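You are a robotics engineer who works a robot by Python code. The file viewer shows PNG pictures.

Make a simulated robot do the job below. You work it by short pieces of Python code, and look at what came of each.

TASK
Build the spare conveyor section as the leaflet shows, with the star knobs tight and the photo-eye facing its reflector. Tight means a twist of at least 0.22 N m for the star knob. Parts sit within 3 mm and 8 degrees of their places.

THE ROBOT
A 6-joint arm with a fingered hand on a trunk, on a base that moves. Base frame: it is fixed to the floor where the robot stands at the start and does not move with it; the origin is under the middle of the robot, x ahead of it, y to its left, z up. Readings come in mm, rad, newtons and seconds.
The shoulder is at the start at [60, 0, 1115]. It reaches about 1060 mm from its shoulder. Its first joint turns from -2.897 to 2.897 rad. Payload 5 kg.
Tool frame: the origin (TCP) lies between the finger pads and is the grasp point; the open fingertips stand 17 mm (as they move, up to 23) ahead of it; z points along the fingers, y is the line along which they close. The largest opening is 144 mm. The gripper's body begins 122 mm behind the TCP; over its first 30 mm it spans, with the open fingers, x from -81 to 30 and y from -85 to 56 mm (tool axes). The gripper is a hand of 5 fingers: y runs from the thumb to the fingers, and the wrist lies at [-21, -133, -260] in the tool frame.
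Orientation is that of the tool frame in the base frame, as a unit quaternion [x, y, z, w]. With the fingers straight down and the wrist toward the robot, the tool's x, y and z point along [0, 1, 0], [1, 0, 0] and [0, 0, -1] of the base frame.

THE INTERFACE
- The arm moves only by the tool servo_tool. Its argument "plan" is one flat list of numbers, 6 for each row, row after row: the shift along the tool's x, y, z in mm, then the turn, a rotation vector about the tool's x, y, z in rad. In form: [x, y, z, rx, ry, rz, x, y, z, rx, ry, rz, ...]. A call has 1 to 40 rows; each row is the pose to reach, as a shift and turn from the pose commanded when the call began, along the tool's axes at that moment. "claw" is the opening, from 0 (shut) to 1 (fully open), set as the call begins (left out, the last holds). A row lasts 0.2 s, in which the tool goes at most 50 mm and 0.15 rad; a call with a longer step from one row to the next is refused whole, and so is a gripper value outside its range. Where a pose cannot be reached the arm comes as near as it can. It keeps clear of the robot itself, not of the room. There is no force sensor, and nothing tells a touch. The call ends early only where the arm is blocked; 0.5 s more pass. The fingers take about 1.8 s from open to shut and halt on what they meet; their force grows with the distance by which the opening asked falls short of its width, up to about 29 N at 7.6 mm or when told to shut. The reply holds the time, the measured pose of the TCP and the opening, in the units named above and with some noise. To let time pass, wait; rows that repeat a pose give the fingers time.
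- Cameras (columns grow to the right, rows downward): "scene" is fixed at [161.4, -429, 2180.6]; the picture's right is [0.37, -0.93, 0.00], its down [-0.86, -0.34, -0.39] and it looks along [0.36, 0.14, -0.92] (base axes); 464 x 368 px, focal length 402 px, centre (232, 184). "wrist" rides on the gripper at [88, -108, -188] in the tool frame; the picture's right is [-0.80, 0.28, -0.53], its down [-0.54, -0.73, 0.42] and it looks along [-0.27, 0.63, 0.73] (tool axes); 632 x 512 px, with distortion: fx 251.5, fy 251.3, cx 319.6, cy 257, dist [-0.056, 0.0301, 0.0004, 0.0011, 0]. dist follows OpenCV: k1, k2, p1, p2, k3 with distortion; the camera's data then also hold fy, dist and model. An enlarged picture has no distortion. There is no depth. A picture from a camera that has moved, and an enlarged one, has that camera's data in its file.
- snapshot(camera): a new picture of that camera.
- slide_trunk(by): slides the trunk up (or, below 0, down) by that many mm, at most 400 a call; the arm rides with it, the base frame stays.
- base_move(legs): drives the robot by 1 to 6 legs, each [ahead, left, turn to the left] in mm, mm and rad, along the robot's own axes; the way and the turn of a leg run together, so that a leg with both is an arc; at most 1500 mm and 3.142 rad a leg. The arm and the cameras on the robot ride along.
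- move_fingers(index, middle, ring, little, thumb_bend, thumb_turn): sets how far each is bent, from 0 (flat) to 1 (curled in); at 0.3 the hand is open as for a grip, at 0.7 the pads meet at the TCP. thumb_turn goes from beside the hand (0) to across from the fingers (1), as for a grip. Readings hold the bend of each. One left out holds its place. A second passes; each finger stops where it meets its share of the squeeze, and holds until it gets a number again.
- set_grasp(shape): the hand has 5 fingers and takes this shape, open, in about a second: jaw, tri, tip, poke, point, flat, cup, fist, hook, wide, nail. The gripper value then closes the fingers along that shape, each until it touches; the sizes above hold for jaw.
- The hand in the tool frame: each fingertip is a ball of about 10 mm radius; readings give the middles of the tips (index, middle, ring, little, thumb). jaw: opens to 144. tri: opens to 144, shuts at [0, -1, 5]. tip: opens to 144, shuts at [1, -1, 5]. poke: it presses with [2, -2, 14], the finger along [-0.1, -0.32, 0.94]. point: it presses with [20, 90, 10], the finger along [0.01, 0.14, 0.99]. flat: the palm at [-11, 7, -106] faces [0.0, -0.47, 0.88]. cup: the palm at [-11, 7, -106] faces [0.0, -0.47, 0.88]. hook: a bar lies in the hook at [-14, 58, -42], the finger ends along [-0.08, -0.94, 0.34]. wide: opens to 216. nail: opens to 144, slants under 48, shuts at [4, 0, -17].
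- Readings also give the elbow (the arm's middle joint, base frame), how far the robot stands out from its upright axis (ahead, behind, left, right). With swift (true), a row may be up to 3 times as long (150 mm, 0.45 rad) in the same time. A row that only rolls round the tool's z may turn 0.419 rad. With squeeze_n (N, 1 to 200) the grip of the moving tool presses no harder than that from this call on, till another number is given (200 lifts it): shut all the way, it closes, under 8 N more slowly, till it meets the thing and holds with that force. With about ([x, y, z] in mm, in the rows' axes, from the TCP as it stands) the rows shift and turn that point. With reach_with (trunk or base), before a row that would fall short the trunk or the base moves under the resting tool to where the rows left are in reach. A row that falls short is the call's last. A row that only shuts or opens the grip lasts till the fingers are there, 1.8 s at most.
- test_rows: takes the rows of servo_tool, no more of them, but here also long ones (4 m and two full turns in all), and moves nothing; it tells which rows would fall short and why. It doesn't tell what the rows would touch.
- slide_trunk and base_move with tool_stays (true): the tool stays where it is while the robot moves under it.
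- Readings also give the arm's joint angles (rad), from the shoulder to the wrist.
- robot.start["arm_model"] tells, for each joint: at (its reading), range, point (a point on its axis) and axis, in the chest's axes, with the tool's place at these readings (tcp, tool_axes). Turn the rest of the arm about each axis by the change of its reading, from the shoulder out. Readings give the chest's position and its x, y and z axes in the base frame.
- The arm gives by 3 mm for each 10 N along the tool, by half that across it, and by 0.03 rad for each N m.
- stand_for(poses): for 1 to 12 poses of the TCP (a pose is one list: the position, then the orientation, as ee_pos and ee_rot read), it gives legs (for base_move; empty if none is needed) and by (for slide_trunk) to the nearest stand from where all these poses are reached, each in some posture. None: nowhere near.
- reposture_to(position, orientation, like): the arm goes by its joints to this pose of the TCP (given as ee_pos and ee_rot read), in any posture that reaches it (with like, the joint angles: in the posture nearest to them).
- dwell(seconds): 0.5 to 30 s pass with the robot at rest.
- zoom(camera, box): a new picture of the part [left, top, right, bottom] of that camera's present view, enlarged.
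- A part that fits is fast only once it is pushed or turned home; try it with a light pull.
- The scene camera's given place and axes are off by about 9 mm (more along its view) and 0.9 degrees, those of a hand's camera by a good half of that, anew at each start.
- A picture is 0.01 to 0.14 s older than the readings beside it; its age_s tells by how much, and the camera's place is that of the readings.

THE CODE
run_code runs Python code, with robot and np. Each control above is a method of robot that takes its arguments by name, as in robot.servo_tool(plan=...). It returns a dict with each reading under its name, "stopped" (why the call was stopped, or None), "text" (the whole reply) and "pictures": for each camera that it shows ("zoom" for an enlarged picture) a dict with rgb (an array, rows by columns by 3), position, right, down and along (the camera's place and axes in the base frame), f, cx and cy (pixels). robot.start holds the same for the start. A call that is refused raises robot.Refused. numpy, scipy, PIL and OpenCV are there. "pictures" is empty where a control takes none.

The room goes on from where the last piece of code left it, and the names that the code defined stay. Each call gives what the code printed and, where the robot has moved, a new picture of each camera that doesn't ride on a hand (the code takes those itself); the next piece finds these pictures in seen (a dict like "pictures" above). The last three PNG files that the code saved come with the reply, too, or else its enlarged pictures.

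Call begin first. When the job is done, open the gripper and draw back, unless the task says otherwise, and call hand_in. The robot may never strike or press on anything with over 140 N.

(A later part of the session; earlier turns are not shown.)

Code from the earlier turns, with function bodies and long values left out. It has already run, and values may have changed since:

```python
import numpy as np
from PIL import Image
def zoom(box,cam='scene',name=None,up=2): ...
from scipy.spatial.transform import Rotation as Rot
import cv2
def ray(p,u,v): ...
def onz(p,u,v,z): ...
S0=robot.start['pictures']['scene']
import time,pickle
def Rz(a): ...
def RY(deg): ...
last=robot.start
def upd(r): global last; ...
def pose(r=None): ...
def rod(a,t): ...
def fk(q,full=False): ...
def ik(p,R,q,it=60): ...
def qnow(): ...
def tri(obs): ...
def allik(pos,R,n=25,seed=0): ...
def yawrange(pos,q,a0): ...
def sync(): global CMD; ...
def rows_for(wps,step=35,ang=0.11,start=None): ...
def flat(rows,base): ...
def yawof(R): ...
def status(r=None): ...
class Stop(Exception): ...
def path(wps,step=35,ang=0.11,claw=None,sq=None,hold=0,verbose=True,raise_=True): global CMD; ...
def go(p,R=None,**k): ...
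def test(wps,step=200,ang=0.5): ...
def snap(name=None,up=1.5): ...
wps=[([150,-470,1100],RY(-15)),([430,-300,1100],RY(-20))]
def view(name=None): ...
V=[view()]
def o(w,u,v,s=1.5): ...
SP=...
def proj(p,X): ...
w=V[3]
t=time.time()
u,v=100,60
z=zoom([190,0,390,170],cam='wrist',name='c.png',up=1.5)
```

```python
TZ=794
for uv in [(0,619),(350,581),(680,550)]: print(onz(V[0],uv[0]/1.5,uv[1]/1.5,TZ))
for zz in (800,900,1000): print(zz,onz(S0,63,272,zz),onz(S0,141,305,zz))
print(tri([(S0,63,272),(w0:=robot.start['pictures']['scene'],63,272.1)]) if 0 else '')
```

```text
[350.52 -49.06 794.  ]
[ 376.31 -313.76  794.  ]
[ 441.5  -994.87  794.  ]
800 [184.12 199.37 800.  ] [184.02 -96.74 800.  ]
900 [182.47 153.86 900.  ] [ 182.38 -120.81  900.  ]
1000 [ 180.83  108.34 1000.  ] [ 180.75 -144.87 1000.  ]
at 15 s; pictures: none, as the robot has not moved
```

```python
go([620,-100,1100],0)
def base(legs,**k):
    r=upd(robot.base_move(legs=legs,**k)); sync(); print(r['robot x, y, heading'],r['stopped']); status(); return r
base([[0,0,0.096],[0,-320,0]])
w=view('a.png')
print(proj(w,[s[0] for s in SP])*1.5)
```

```text
t 17.7 p [ 619.1  -98.2 1098.8] yaw 0.0 err [-0.9  1.8 -1.2] [0.   0.16 0.  ] w 144.0 q [ 0.28  0.01  1.92  0.11  0.7  -0.65] chest z 1113.4 
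[33.5, -317.5, 0.105] None
t 20.4 p [ 657.1 -352.2 1098.9] yaw 5.8 err [0. 0. 0.] [0. 0. 0.] w 144.0 q [ 0.28  0.01  1.92  0.11  0.7  -0.65] chest z 1115.0 
[[454.71 409.87]
 [465.18 345.12]
 [513.09 403.94]
 [559.17 441.58]]
at 20 s; pictures: scene, a.png
```

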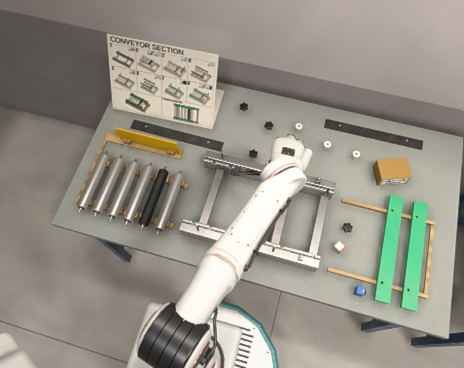

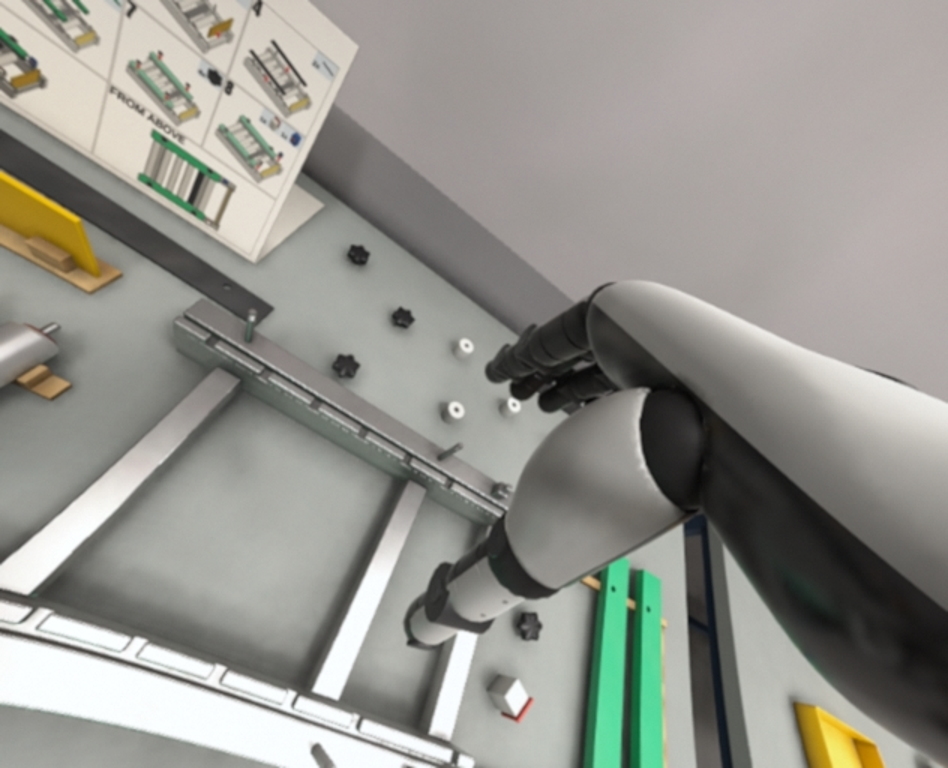

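```python
def trunk(by,stay=True):
    r=upd(robot.slide_trunk(by=float(by),tool_stays=stay)); sync(); status(); return r
trunk(-120)
from scipy import ndimage as ndi
def zat(X,half=52,name=None,up=1.5,w=None,cam='wrist'):
    w=w or camnow()
    u,v=proj(w,X); W,H=(632,512) if cam=='wrist' else (464,368)
    hv=half*H/W
    u=np.clip(u,half,W-half);v=np.clip(v,hv,H-hv)
    return zoom([float(u-half),float(v-hv),float(u+half),float(v+hv)],cam=cam,name=name,up=up)
wc=V[1];tp,tR=wc['tool']
CP=tR.T@(wc['position']-tp); CR=tR.T@np.c_[wc['right'],wc['down'],wc['along']];print(CP,CR)
WK={k:wc[k] for k in ('f','fy','cx','cy','dist')}
def camat(p,R):
    M=R@CR; return dict(position=p+R@CP,right=M[:,0],down=M[:,1],along=M[:,2],**WK)
def camnow(): return camat(*pose())
def find_hole(z,X,rad_mm=16):
    g=z['rgb'].astype(float).mean(2); u,v=proj(z,X); s=z['f']/((X-z['position'])@z['along'])
    yy,xx=np.mgrid[:g.shape[0],:g.shape[1]]
    near=np.hypot(xx-u,yy-v)<s*rad_mm*1.6
    if near.sum()<50: return None
    top=np.percentile(g[near],97); m=(g>top*0.93)&near
    lab,n=ndi.label(m)
    if n==0: return None
    k=np.argmax(ndi.sum(m,lab,range(1,n+1)))+1; m=lab==k; f=ndi.binary_fill_holes(m); h=f&~m
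    lab,n=ndi.label(h)
    if n==0: return None
    k=np.argmax(ndi.sum(h,lab,range(1,n+1)))+1; h=lab==k
    ratio=h.sum()/f.sum()
    c1=np.array([xx[h].mean(),yy[h].mean()]);c2=np.array([xx[f].mean(),yy[f].mean()])
    if not(0.06<ratio<0.2) or np.linalg.norm(c1-c2)>s*0.8: return None
    return (c1+c2)/2+0.5
SPX=[s[0] for s in SP]
CAL=[]
def calview():
    w=camnow();n=0
    for i,X in enumerate(SPX):
        u,v=proj(w,X)
        if not(30<u<600 and 30<v<480) or (X-w['position'])@w['along']<50: continue
        if u>400 and v>190: continue
        z=zat(X); c=find_hole(z,X)
        if c is not None: CAL.append((i,{k:v for k,v in z.items() if k!='rgb'},c,len(set(id(x) for x in [0])))); n+=1; print('  ',i,c-proj(z,X))
    return n
calview()
def RT(yaw,tx=0,ty=0): return RY(yaw)@Rot.from_euler('xy',[tx,ty],degrees=True).as_matrix()
for p,R in [([800,-480,1000],RT(0)),([850,-520,960],RT(-30)),([850,-430,980],RT(-70)),([800,-550,1000],RT(35))]:
    t=test([(p,R)]).split('\n')[0]; print(t)
    if 'every' in t: go(p,R); calview()
snap('a.png');
```

```text
t 22.9 p [ 656.9 -353.  1100. ] yaw 5.8 err [0. 0. 0.] [0. 0. 0.] w 144.0 q [ 0.27 -0.03  1.67 -0.07  1.04 -0.64] chest z 993.3 
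[  87.57 -107.09 -188.4 ] [[-0.8  -0.54 -0.27]
 [ 0.28 -0.73  0.63]
 [-0.53  0.42  0.73]]
   0 [ 4.04 -3.9 ]
   1 [ 3.08 -1.15]
   2 [1.08 1.15]
every row is in reach
t 25.3 p [ 800.4 -480.   998.9] yaw 0.2 err [ 0.4  0.  -1.1] [ 0.08 -0.08  0.16] w 144.0 q [ 0.42  0.46  1.28  0.02  0.92 -0.69] chest z 993.8 
   0 [-0.31  0.59]
   1 [-1.15  0.23]
   2 [-0.11  6.45]
   3 [ 2.59 12.28]
every row is in reach
t 26.8 p [ 849.6 -519.4  959.3] yaw -30.3 err [-0.4  0.6 -0.7] [ 0.24  0.27 -0.25] w 144.0 q [ 0.35  0.63  1.12 -0.47  0.91  0.16] chest z 993.9 
   0 [-5.23 14.04]
   1 [-7.7   8.97]
   3 [11.31 18.28]
every row is in reach
t 28.8 p [ 851.  -429.3  978.6] yaw -70.1 err [ 1.   0.7 -1.4] [ 0.11  0.02 -0.08] w 144.0 q [ 0.1   0.79  0.82 -1.09  1.59  0.84] chest z 993.8 
   1 [14.2  18.32]
   2 [15.48 13.1 ]
   3 [19.66 11.55]
every row is in reach
t 32.8 p [ 800.3 -550.2  998.5] yaw 34.8 err [ 0.3 -0.2 -1.5] [ 0.2  -0.11 -0.18] w 144.0 q [ 0.6   0.81  0.73  0.13  1.57 -1.64] chest z 993.8 
   1 [-2.12 -5.9 ]
   2 [-3.66  0.95]
   3 [-4.96  7.59]
at 33 s; pictures: scene, a.png
```

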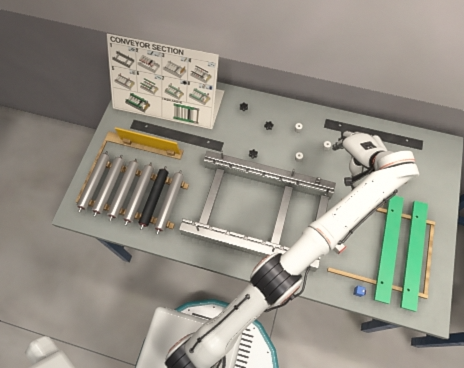

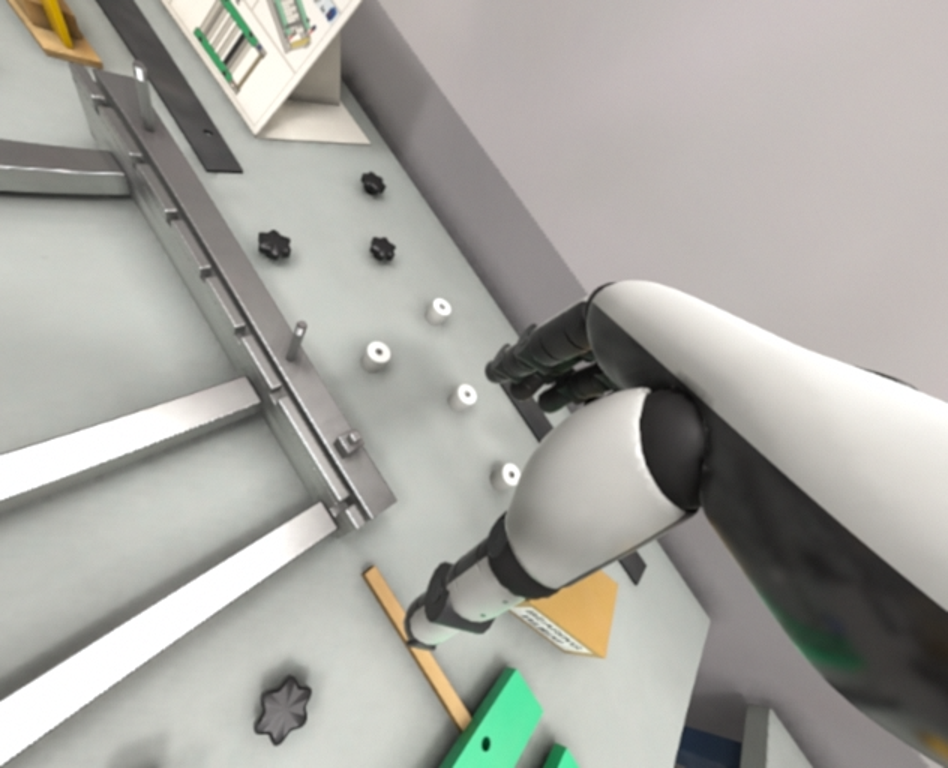

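```python
for p,R in [([820,-520,1000],RT(10,25,0)),([850,-480,1010],RT(-30,35,0)),([800,-480,1000],RT(-20,-20,0)),([820,-480,990],RT(-10,0,25)),([820,-480,990],RT(-10,0,-25)),([780,-400,1000],RT(-90,0,0)),([740,-470,1000],RT(60,0,0)),([900,-500,920],RT(-15,0,0))]:
    t=test([(p,R)]).split('\n')[0]; print(t[:100])
    if 'every' in t: go(p,R); calview()
from scipy.optimize import least_squares
def fix(p,x):
    M=np.c_[p['right'],p['down'],p['along']]; M2=M@Rot.from_rotvec(x[3:6]/1000).as_matrix()
    q=dict(p); q['position']=p['position']+M@x[:3]; q['right'],q['down'],q['along']=M2.T; return q
def res(x):
    out=[]
    for i,p,c,_ in CAL:
        q=fix(p,x); X=x[6+3*i:9+3*i]
        out+=list((proj(q,X)-c)*((X-q['position'])@q['along'])/q['f'])
    return np.array(out)
sol=least_squares(res,np.r_[np.zeros(6),np.ravel(SPX)],loss='soft_l1',f_scale=0.5)
print(sol.x[:6],sol.x[6:].reshape(4,3),np.sqrt(np.mean(sol.fun**2)),len(CAL))
print(np.sqrt(np.diag(np.linalg.inv(sol.jac.T@sol.jac)))*np.sqrt(np.mean(sol.fun**2)))
print(sol.fun.reshape(-1,2).T)
```

```text
would fall short: row 2 (row 2: the arm is stretched; short by 19.0 mm and 0.332 rad; no clear postu
would fall short: row 2, 3 (row 2: the arm is stretched; short by 28.0 mm and 0.401 rad; no clear po
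every row is in reach
t 35.3 p [ 800.8 -478.9  998.7] yaw -20.1 err [ 0.8  1.1 -1.3] [0.39 0.09 0.05] w 144.0 q [ 0.33  0.24  1.75 -0.6   0.22  0.55] chest z 993.8 
   0 [2.85 7.18]
   1 [0.89 5.45]
   2 [ 3.85 10.08]
   3 [ 8.45 13.07]
every row is in reach
t 37.2 p [ 819.1 -480.3  989.5] yaw -9.6 err [-0.9 -0.3 -0.5] [0.16 0.04 0.38] w 144.0 q [ 0.55  0.58  1.22  0.41  1.03 -0.73] chest z 993.8 
   0 [-1.33  0.59]
   1 [-2.66  0.81]
   2 [1.33 6.3 ]
every row is in reach
t 39.2 p [ 820.8 -479.6  987.8] yaw -9.9 err [ 0.8  0.4 -2.2] [-0.17  0.06  0.1 ] w 144.0 q [ 0.19  0.5   1.29 -0.83  0.9   0.01] chest z 993.8 
   0 [12.17 10.82]
   1 [10.95 11.36]
   2 [ 8.1  15.82]
   3 [ 7.91 19.82]
every row is in reach
t 43.0 p [ 780.2 -400.8 1000. ] yaw -90.1 err [ 0.2 -0.8  0. ] [ 0.23  0.23 -0.11] w 144.0 q [ 0.04  0.69  0.93 -1.26  1.92  1.03] chest z 993.8 
   0 [7.66 8.14]
   1 [19.83 11.93]
   2 [15.63  9.48]
   3 [19.27  8.39]
every row is in reach
t 49.5 p [ 740.1 -471.1  998.8] yaw 59.9 err [ 0.1 -1.1 -1.2] [ 0.03  0.11 -0.13] w 144.0 q [ 0.54  0.67  0.96  0.1   1.77 -2.09] chest z 993.8 
   3 [-6.36  9.76]
every row is in reach
t 52.3 p [ 898.6 -500.4  917.5] yaw -15.3 err [-1.4 -0.4 -2.5] [ 0.36  0.28 -0.27] w 144.0 q [ 0.36  0.81  0.92 -0.24  0.89 -0.22] chest z 993.8 
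   0 [ 1.22 18.48]
   1 [-1.72 11.37]
   3 [13.27 24.34]
[-2.2  -4.29  1.14 -7.51  5.1   1.78] [[ 882.51 -389.26  826.58]
 [1004.94 -349.22  826.23]
 [ 966.31 -475.31  826.06]
 [ 964.31 -588.63  825.22]] 0.4564379763544003 35
[0.82 0.8  0.67 1.38 1.61 2.09 0.33 0.3  0.96 0.58 0.42 0.96 0.44 0.34 0.87 0.5  0.56 0.97]
[[-0.17 -0.05 -0.06  0.43  0.29  0.29  0.19  0.58  0.47 -0.05  0.68  0.19 -0.14  0.09  0.07  0.15  0.49  0.59  0.46  0.34 -0.51 -0.5  -0.47 -0.95 -1.2  -0.95
  -0.95 -0.04 -0.55 -0.17 -0.07  0.65 -0.1  -0.11 -0.26]
 [ 0.14  0.02  0.24  0.12  0.21  0.33  0.55  0.19  0.65  0.5  -0.14  0.05  0.12 -0.03 -0.06  0.45 -1.06 -0.75 -0.65 -0.45  0.12  0.12  0.33 -0.24 -0.66 -0.35
  -0.18  0.07  0.2  -0.19 -0.53 -1.14 -0.03  0.09  0.42]]
at 52 s; pictures: scene, 111_zoom.png, 112_zoom.png, 113_zoom.png
```

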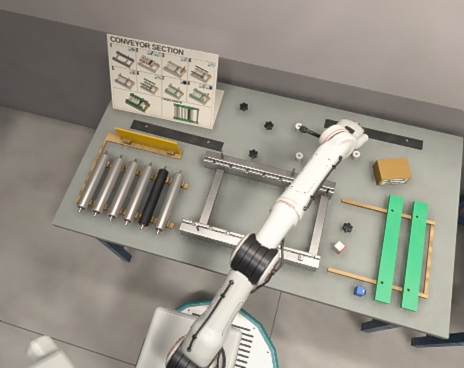

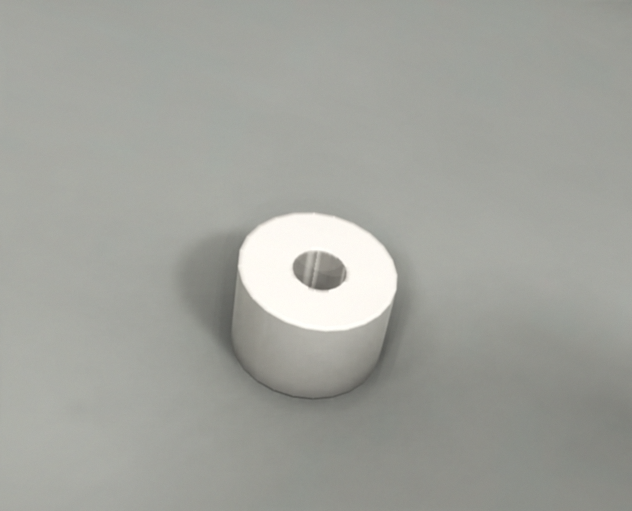

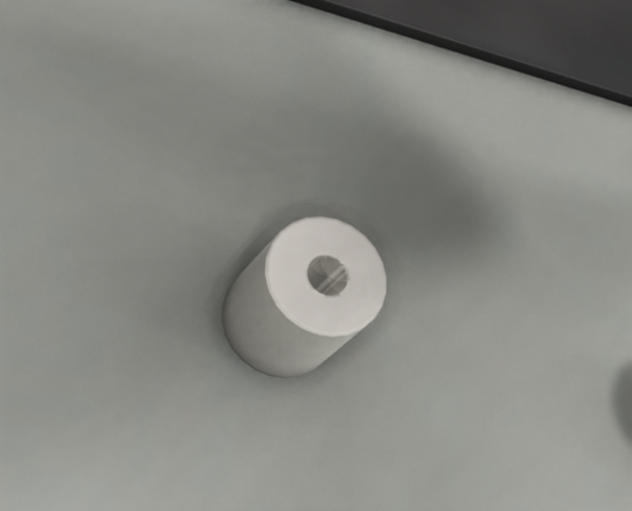

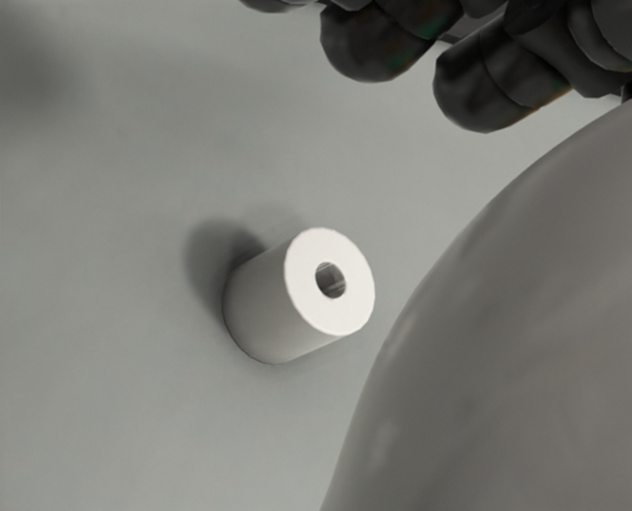

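```python
def res2(x):
    zs=x[8::3]
    return np.r_[res(x),(zs-zs.mean())*10,x[:3]/10,x[3:6]/15]
sol=least_squares(res2,sol.x,loss='soft_l1',f_scale=0.7)
print(sol.x[:6],sol.x[6:].reshape(4,3),np.sqrt(np.mean(res(sol.x)**2)))
HE=sol.x[:6].copy(); SPX=list(sol.x[6:].reshape(4,3))
_zoom=zoom
def F(p): return fix(p,HE)
def wz(X,half=52,name=None,up=1.5):
    z=F(zat(X,half,None,w=F(camnow()))); z['tool']=pose(); z['tips']=np.array(last['fingertips'])
    if name: save(z,name,up)
    return z
def wbox(box,name=None,up=1.5):
    z=F(zoom(box,cam='wrist')); z['tool']=pose(); z['tips']=np.array(last['fingertips'])
    if name: save(z,name,up)
    return z
def wfull(name=None,up=1.5):
    z=F(snap()); z['tool']=pose(); z['tips']=np.array(last['fingertips'])
    if name: save(z,name,up)
    return z
def save(z,name,up=1.5,pts=None,lines=None,col=(255,0,0)):
    im=cv2.resize(np.ascontiguousarray(z['rgb']),None,fx=up,fy=up,interpolation=cv2.INTER_CUBIC)
    if pts is not None:
        for u,v in np.atleast_2d(proj(z,pts))*up-0.5:
            if abs(u)<1e4 and abs(v)<1e4: cv2.circle(im,(int(u*16),int(v*16)),32,col,-1,cv2.LINE_AA,4)
    for k,L in enumerate(lines or []):
        c=col
        if isinstance(L,tuple): L,c=L
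        L=np.array(L,float)
        if ((L-z['position'])@z['along']).min()<5: continue
        uv=np.atleast_2d(proj(z,L))*up-0.5
        if np.abs(uv).max()<3e4: cv2.polylines(im,[np.round(uv*16).astype(np.int32)],False,c,1,cv2.LINE_AA,4)
    Image.fromarray(im).save(name)
def circ(c,r,n=(0,0,1),N=40):
    n=np.array(n,float);n/=np.linalg.norm(n); a=np.cross(n,[1,0,0.1]);a/=np.linalg.norm(a);b=np.cross(n,a);t=np.linspace(0,2*np.pi,N)
    return np.array(c,float)+r*(np.outer(np.cos(t),a)+np.outer(np.sin(t),b))
def tipsw(z):
    p,R=z['tool']; return p+z['tips']@R.T
def tipcircles(z,r=10): return [circ(t,r,t-z['position']) for t in tipsw(z)]
p,R=pose(); T=p+np.array(last['fingertips'])@R.T
z=wz(T[0],name=None); save(z,'a.png',lines=tipcircles(z))
z=wz(T[4],name=None); save(z,'b.png',lines=tipcircles(z))
z=wz(SPX[0]); save(z,'c.png',lines=[circ(SPX[0],14),circ(SPX[0],4.75),circ(SPX[0]-[0,0,26],14)])
```

```text
[-1.9  -4.52  0.99 -7.71  4.57  1.13] [[ 882.7  -389.32  826.04]
 [1005.11 -349.12  826.04]
 [ 966.42 -475.32  826.04]
 [ 964.1  -588.24  826.04]] 0.46840830190130517
at 52 s; pictures: a.png, b.png, c.png
```

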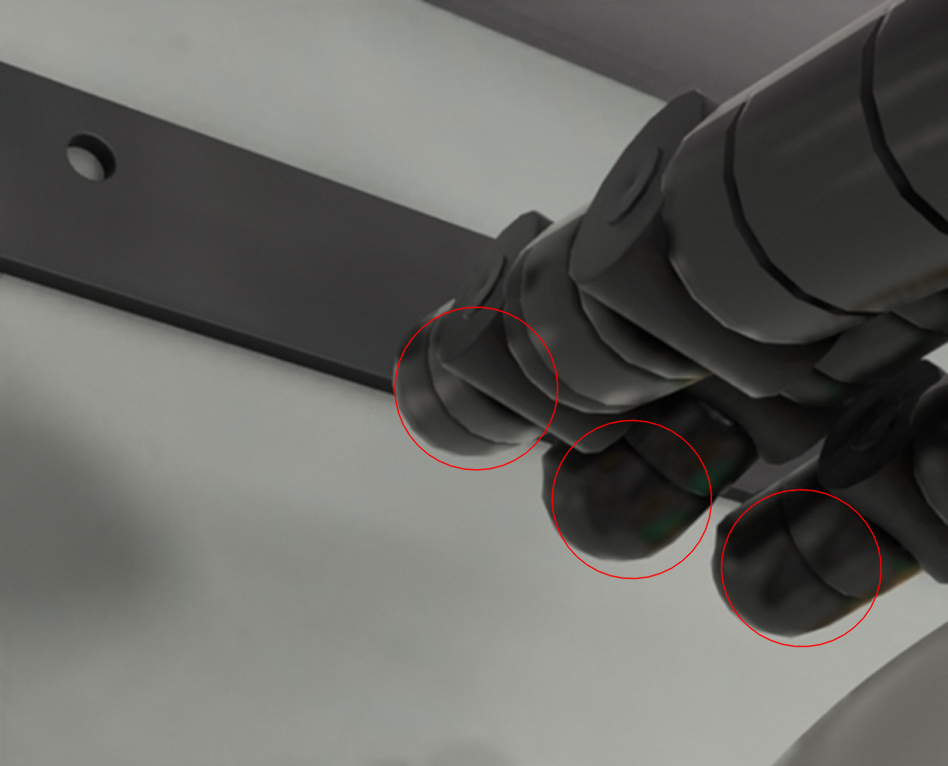

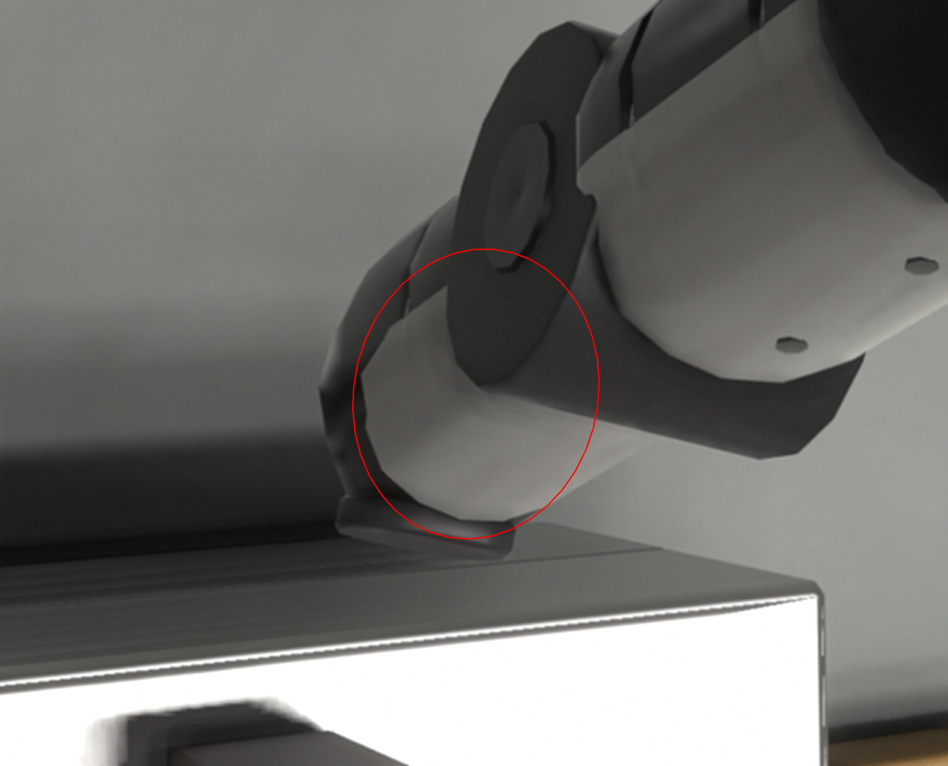

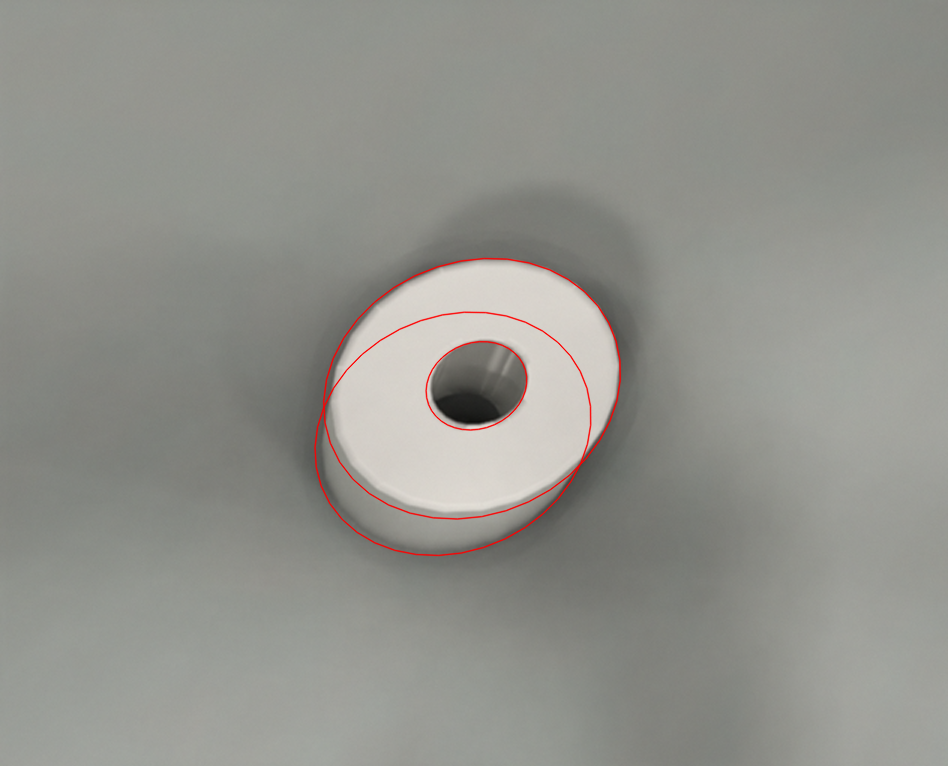

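```python
go([850,-480,1000],-10)
go([640,-270,1000],-5)
A1=wfull('a.png')
zA=wz([770,-150,860],half=60,name='b.png')
zB=wz([500,-180,860],half=70,name='c.png')
```

```text
t 53.4 p [ 851.  -477.6  994.9] yaw -10.1 err [ 1.   2.4 -5.1] [-0.38  0.28 -0.07] w 144.0 q [ 0.36  0.6   1.09 -0.19  0.95 -0.36] chest z 993.8 
t 56.4 p [ 641.5 -269.8  998.5] yaw -5.0 err [ 1.5  0.2 -1.5] [ 0.01  0.32 -0.03] w 144.0 q [ 0.02 -0.07  1.96 -0.36  0.73  0.08] chest z 995.2
at 56 s; pictures: scene, a.png, b.png, c.png
```

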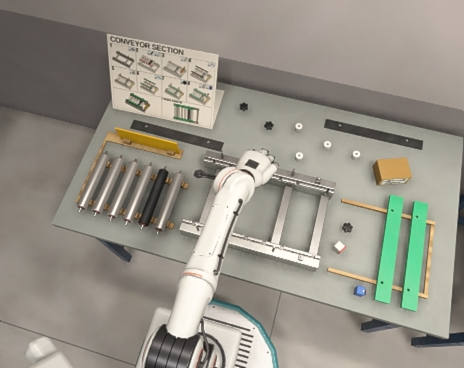

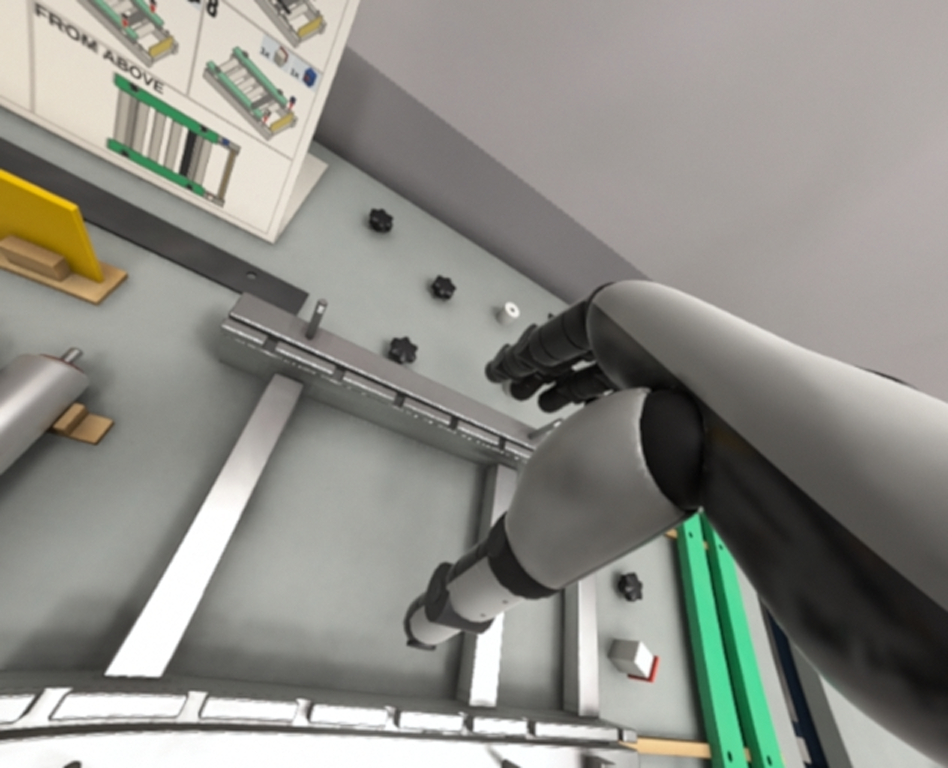

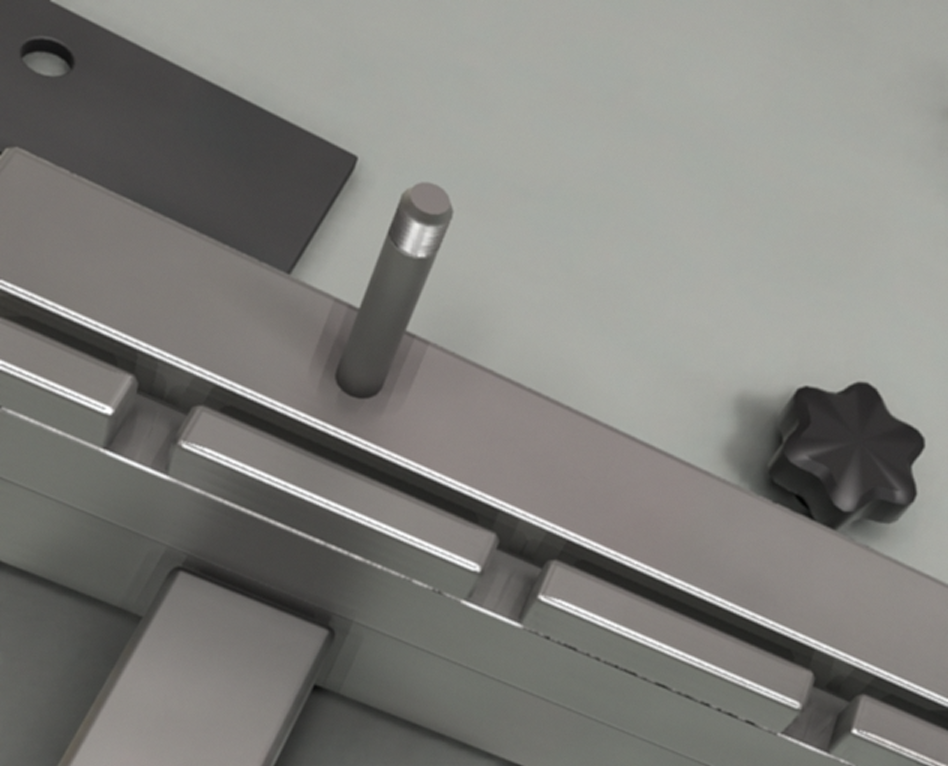

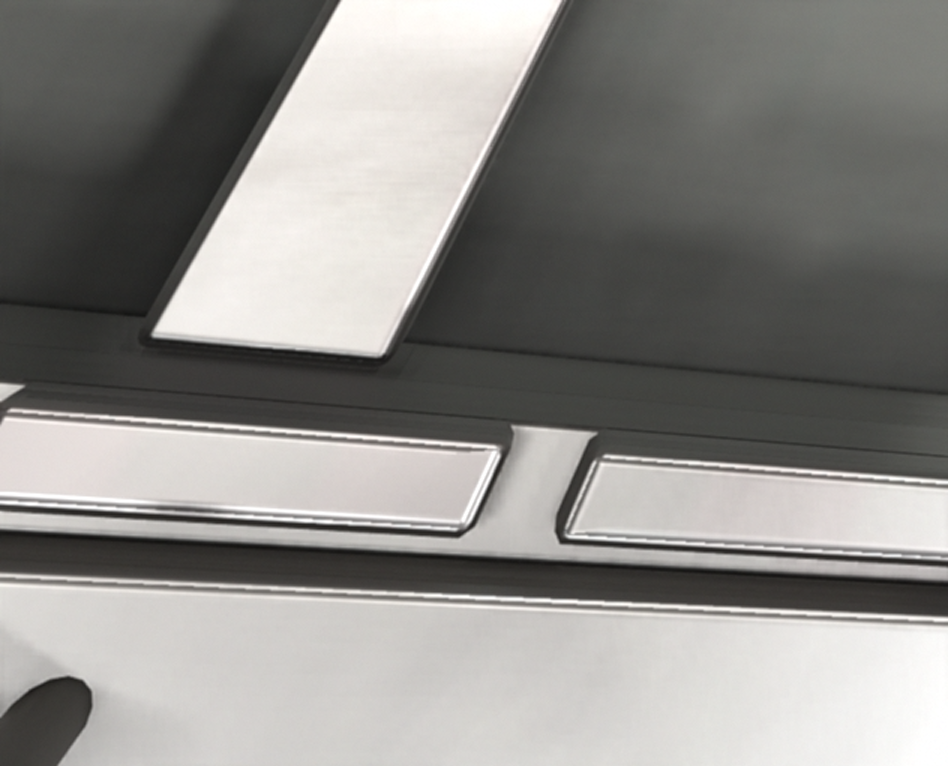

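```python
def settle(t=0.6):
    return upd(robot.dwell(seconds=t))
def FV(w,u,v,s=1.5): return (F(w),u/s,v/s)
ST=[tri([FV(V[1],268,312),FV(V[2],186,478),FV(V[3],385,258),(zA,428/1.5,198/1.5)]),
    tri([FV(V[1],498,403),FV(V[2],438,342),FV(V[3],497,448)]),
    tri([FV(V[1],43,741),FV(V[3],22,281),FV(V[0],221,467)]),
    tri([FV(V[1],490,705),FV(V[3],172,650),FV(V[0],481,475)])]
for s in ST: print(s)
ST=[s[0] for s in ST]
def montage(zs,Xs,name,half=14,size=300,cols=4):
    # crops centred on the projection of X, half = mm; returns metadata
    ims=[];meta=[]
    for z,X in zip(zs,Xs):
        u,v=proj(z,X); s=z['f']/((X-z['position'])@z['along']); k=size/(2*half*s)
        M=np.array([[k,0,size/2-k*(u-0.5)-0.5],[0,k,size/2-k*(v-0.5)-0.5]])
        im=cv2.warpAffine(np.ascontiguousarray(z['rgb']),M,(size,size),flags=cv2.INTER_CUBIC)
        cv2.drawMarker(im,(size//2,size//2),(255,0,0),cv2.MARKER_CROSS,9,1)
        cv2.putText(im,str(len(ims)),(4,16),0,0.55,(0,0,255),2)
        ims.append(im);meta.append((z,u,v,k))
    while len(ims)%cols: ims.append(np.zeros_like(ims[0]))
    Image.fromarray(np.vstack([np.hstack(ims[i:i+cols]) for i in range(0,len(ims),cols)])).save(name)
    return meta,size,cols
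def pick(M,U,Vv):
    meta,size,cols=M; i=int(Vv//size)*cols+int(U//size); z,u,v,k=meta[i]
    return (z,u+(U%size-size/2)/k,v+(Vv%size-size/2)/k)
def visible(X):
    w=F(camnow());u,v=proj(w,X)
    return (X-w['position'])@w['along']>60 and 15<u<600 and 15<v<497 and not(u>330 and v>190 and v<430) and not (u>430 and v>190)
SZ=[]
for p,y in [([640,-330,1010],5),([520,-330,1010],-10),([620,-250,1010],-75),([600,-450,1010],55)]:
    go(p,y);settle()
    for i,X in enumerate(ST):
        if visible(X): SZ.append((i,wz(X)))
SZ.sort(key=lambda a:a[0]);print([a[0] for a in SZ])
M1=montage([a[1] for a in SZ],[ST[a[0]] for a in SZ],'a.png')
```

```text
(array([ 754.57, -130.65,  917.6 ]), array([1.21, 0.3 , 2.59, 1.79]))
(array([ 774.26, -387.41,  922.72]), array([2.83, 1.02, 1.87]))
(array([ 463.47, -154.33,  912.61]), array([2.57, 4.03, 6.4 ]))
(array([ 489.56, -416.25,  920.71]), array([1.79, 1.  , 1.5 ]))
t 57.7 p [ 640.2 -329.4 1009. ] yaw 4.9 err [ 0.2  0.6 -1. ] [ 0.15  0.17 -0.06] w 144.0 q [ 0.22 -0.07  1.93  0.01  0.76 -0.53] chest z 995.2 
t 59.7 p [ 519.5 -329.3 1010.2] yaw -10.1 err [-0.5  0.7  0.2] [ 0.24 -0.1  -0.07] w 144.0 q [ 0.16 -0.44  2.26 -0.32  0.79 -0.02] chest z 995.2 
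t 63.6 p [ 621.7 -249.3 1011. ] yaw -74.8 err [1.7 0.7 1. ] [0.   0.   0.17] w 144.0 q [-0.27  0.18  1.65 -1.18  1.72  1.29] chest z 994.7 
t 68.9 p [ 598.4 -451.5 1009. ] yaw 54.8 err [-1.6 -1.5 -1. ] [ 0.14  0.07 -0.17] w 144.0 q [ 0.62  0.21  1.61  0.2   1.57 -2.12] chest z 994.4 
[0, 0, 0, 0, 1, 2, 2, 3]
at 70 s; pictures: scene, a.png
```

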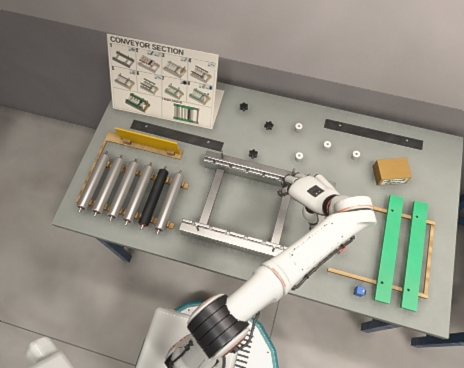

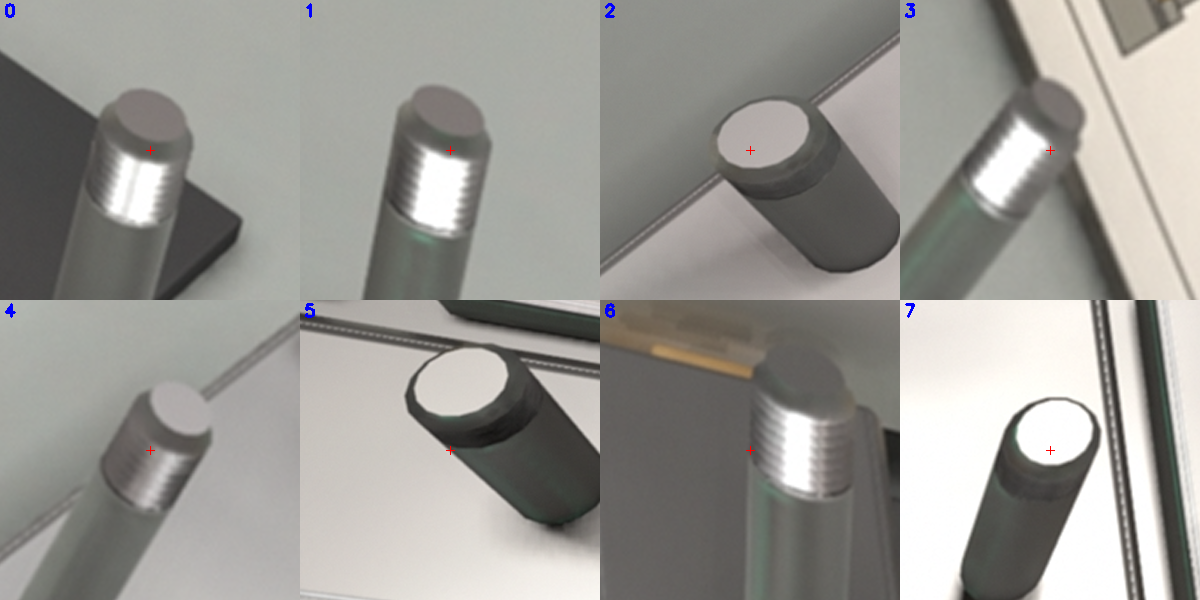

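```python
s0=tri([pick(M1,151,116),pick(M1,448,111),pick(M1,763,134),pick(M1,1057,103),(zA,428/1.5,198/1.5)]);print(s0)
s2=tri([pick(M1,461,382),pick(M1,803,370)]);print(s2)
zs=s0[0][2]
s1=onz(*pick(M1,181,408),zs); s3=onz(*pick(M1,1054,432),zs);print(s1,s3)
ST=[s0[0],s1,s2[0],s3]
for a,b in [(0,1),(2,3),(2,0),(3,1)]:
    d=ST[b]-ST[a];print(a,b,np.linalg.norm(d[:2]),np.degrees(np.arctan2(d[1],d[0])))
```

```text
(array([ 752.61, -131.2 ,  923.35]), array([0.61, 0.73, 1.22, 1.  , 0.77]))
(array([ 467.58, -154.48,  923.23]), array([0.26, 0.26]))
[ 775.89 -393.54  923.35] [ 489.67 -415.26  923.35]
0 1 263.3773208738058 -84.93006448545516
2 3 261.71575168633524 -85.15699613957058
2 0 285.9839170593943 4.669780862549626
3 1 287.03686549198744 4.339154577148679
at 70 s; pictures: none, as the robot has not moved
```

```python
TH=4.75; FO=np.array([*np.mean(ST,0)[:2],0]); FR=Rz(np.radians(TH))
def W(f): return np.array(f,float)@FR.T+FO
def Fc(X): return (np.array(X,float)-FO)@FR
print(Fc(ST))
def zon(p,u,v,xy):
    o,d=ray(p,u,v); t=((np.array(xy[:2])-o[:2])@d[:2])/(d[:2]@d[:2]); X=o+d*t; return X[2],np.linalg.norm(X[:2]-xy[:2])
print('rail top',zon(zA,359/1.5,377/1.5,ST[0]))
def ortho(zs,x0,x1,y0,y1,zz,name=None,k=3,grid=10,lab=50,ret=False):
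    # frame coords; picture up = +fx, picture right = -fy
    if isinstance(zs,dict): zs=[zs]
    H=int((x1-x0)*k);Wd=int((y1-y0)*k)
    fx=x1-(np.arange(H)+0.5)/k; fy=y1-(np.arange(Wd)+0.5)/k
    G=np.stack(np.broadcast_arrays(fx[:,None],fy[None,:],zz),-1).reshape(-1,3); X=W(G)
    out=np.zeros((H,Wd,3),np.uint8)
    for z in zs:
        uv=(proj(z,X)-0.5).reshape(H,Wd,2).astype(np.float32); h,w_=z['rgb'].shape[:2]
        ok=(uv[...,0]>=0)&(uv[...,0]<=w_-1)&(uv[...,1]>=0)&(uv[...,1]<=h-1)&(((X-z['position'])@z['along']).reshape(H,Wd)>10)
        im=cv2.remap(np.ascontiguousarray(z['rgb']),uv[...,0],uv[...,1],cv2.INTER_CUBIC); out[ok]=im[ok]
    raw=out.copy()
    if grid:
        for gx in np.arange(np.ceil(x0/grid)*grid,x1,grid):
            for gy in np.arange(np.ceil(y0/grid)*grid,y1,grid):
                cv2.circle(out,(int((y1-gy)*k),int((x1-gx)*k)),1,(255,0,0) if (gx%lab==0 or gy%lab==0) else (0,120,255),-1)
        for gx in np.arange(np.ceil(x0/lab)*lab,x1,lab): cv2.putText(out,'%d'%gx,(2,int((x1-gx)*k)+4),0,0.42,(255,0,255),1)
        for gy in np.arange(np.ceil(y0/lab)*lab,y1,lab): cv2.putText(out,'%d'%gy,(int((y1-gy)*k)-12,12),0,0.42,(255,0,255),1)
    if name: Image.fromarray(out).save(name)
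    return raw if ret else out
def tiles(pts,half=70): return [wz(X,half) for X in pts if visible(X)]
go(W([40,-130,1030]),TH+20);settle()
far=tiles(W([[130,y,863] for y in (200,100,0,-100,-200,-280)]));wfull('b.png')
ortho([wfull()]+far,90,180,-300,220,863,'a.png',k=3);
```

```text
[[ 142.52  131.07  923.35]
 [ 143.99 -132.3   923.35]
 [-143.47  131.47  923.23]
 [-143.04 -130.24  923.35]]
rail top (np.float64(866.9824229871735), np.float64(0.7278864102399605))
t 71.7 p [ 673.1 -400.  1029.8] yaw 24.9 err [ 1.03 -0.14 -0.2 ] [ 0.03 -0.16  0.16] w 144.0 q [ 0.44  0.13  1.66  0.26  1.09 -1.3 ] chest z 994.4
at 72 s; pictures: scene, b.png, a.png
```

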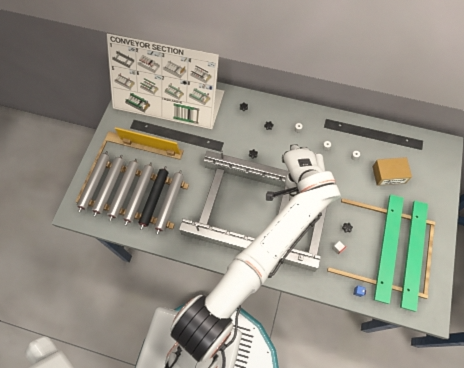

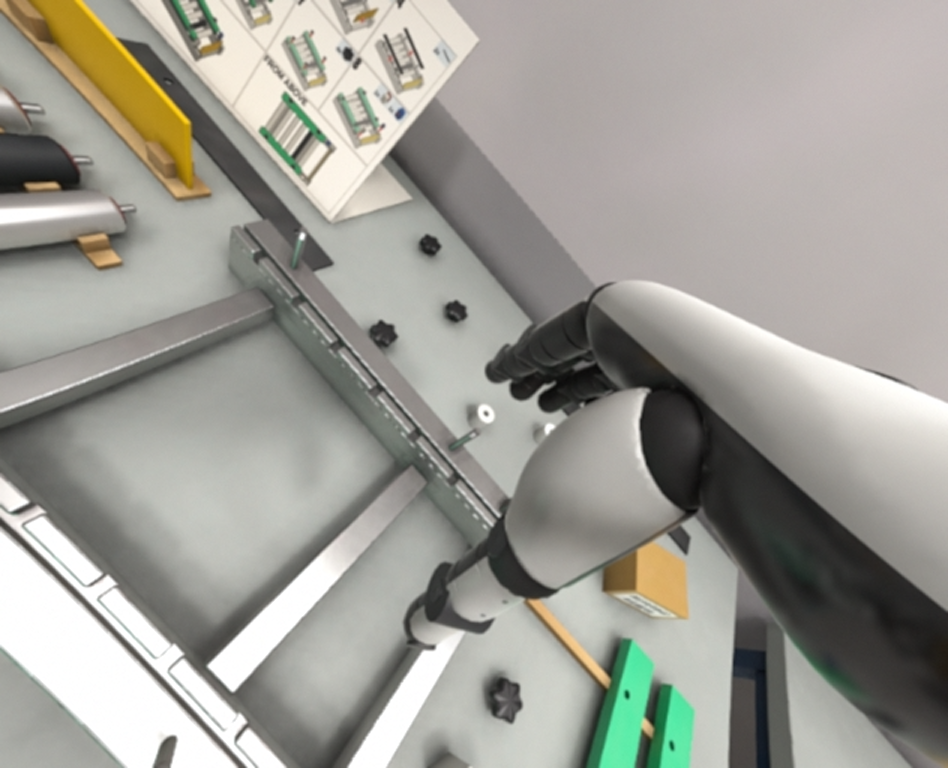

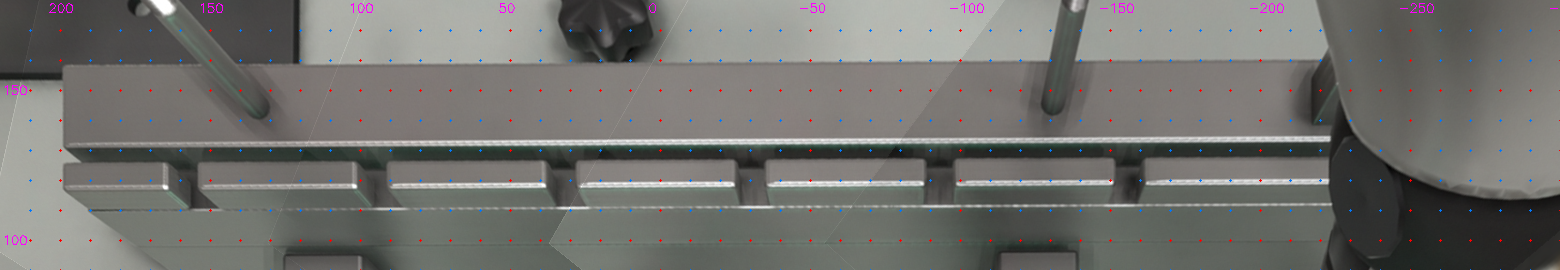

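```python
ortho(far,90,180,-300,220,867,'a.png',k=3);
go(W([-60,-230,1030]),TH+20);settle()
near=tiles(W([[-130,y,867] for y in (200,100,0,-100,-200,-280)]));
e=wfull()
t2=tiles(W([[130,y,867] for y in (-100,-200,-280)]));
o1=ortho(far,90,180,-320,220,867,k=3);o3=ortho([e]+near,-180,-90,-320,220,867,k=3);o2=ortho([e]+t2,90,180,-320,220,867,k=3)
go(W([-100,-300,1030]),TH+10);settle()
near2=tiles(W([[-130,y,867] for y in (100,0,-100,-200,-280)]));t3=tiles(W([[130,y,867] for y in (-100,-200,-280)]));e2=wfull('b.png')
o4=ortho([e2]+t3,90,180,-320,220,867,k=3);o5=ortho([e2]+near2,-180,-90,-320,220,867,k=3)
Image.fromarray(np.vstack([o1,o2,o4,o3,o5])).save('a.png')
```

```text
t 73.9 p [ 580.4 -507.5 1025.9] yaw 24.9 err [-0.29  0.3  -4.1 ] [ 0.07 -0.32  0.16] w 144.0 q [ 0.73  0.04  1.76  0.29  1.26 -1.65] chest z 994.4 
t 75.7 p [ 547.7 -581.3 1028.2] yaw 14.8 err [ 1.08 -0.43 -1.8 ] [ 0.09 -0.07  0.04] w 144.0 q [ 0.87  0.04  1.76  0.28  1.25 -1.61] chest z 994.4
at 76 s; pictures: scene, b.png, a.png
```

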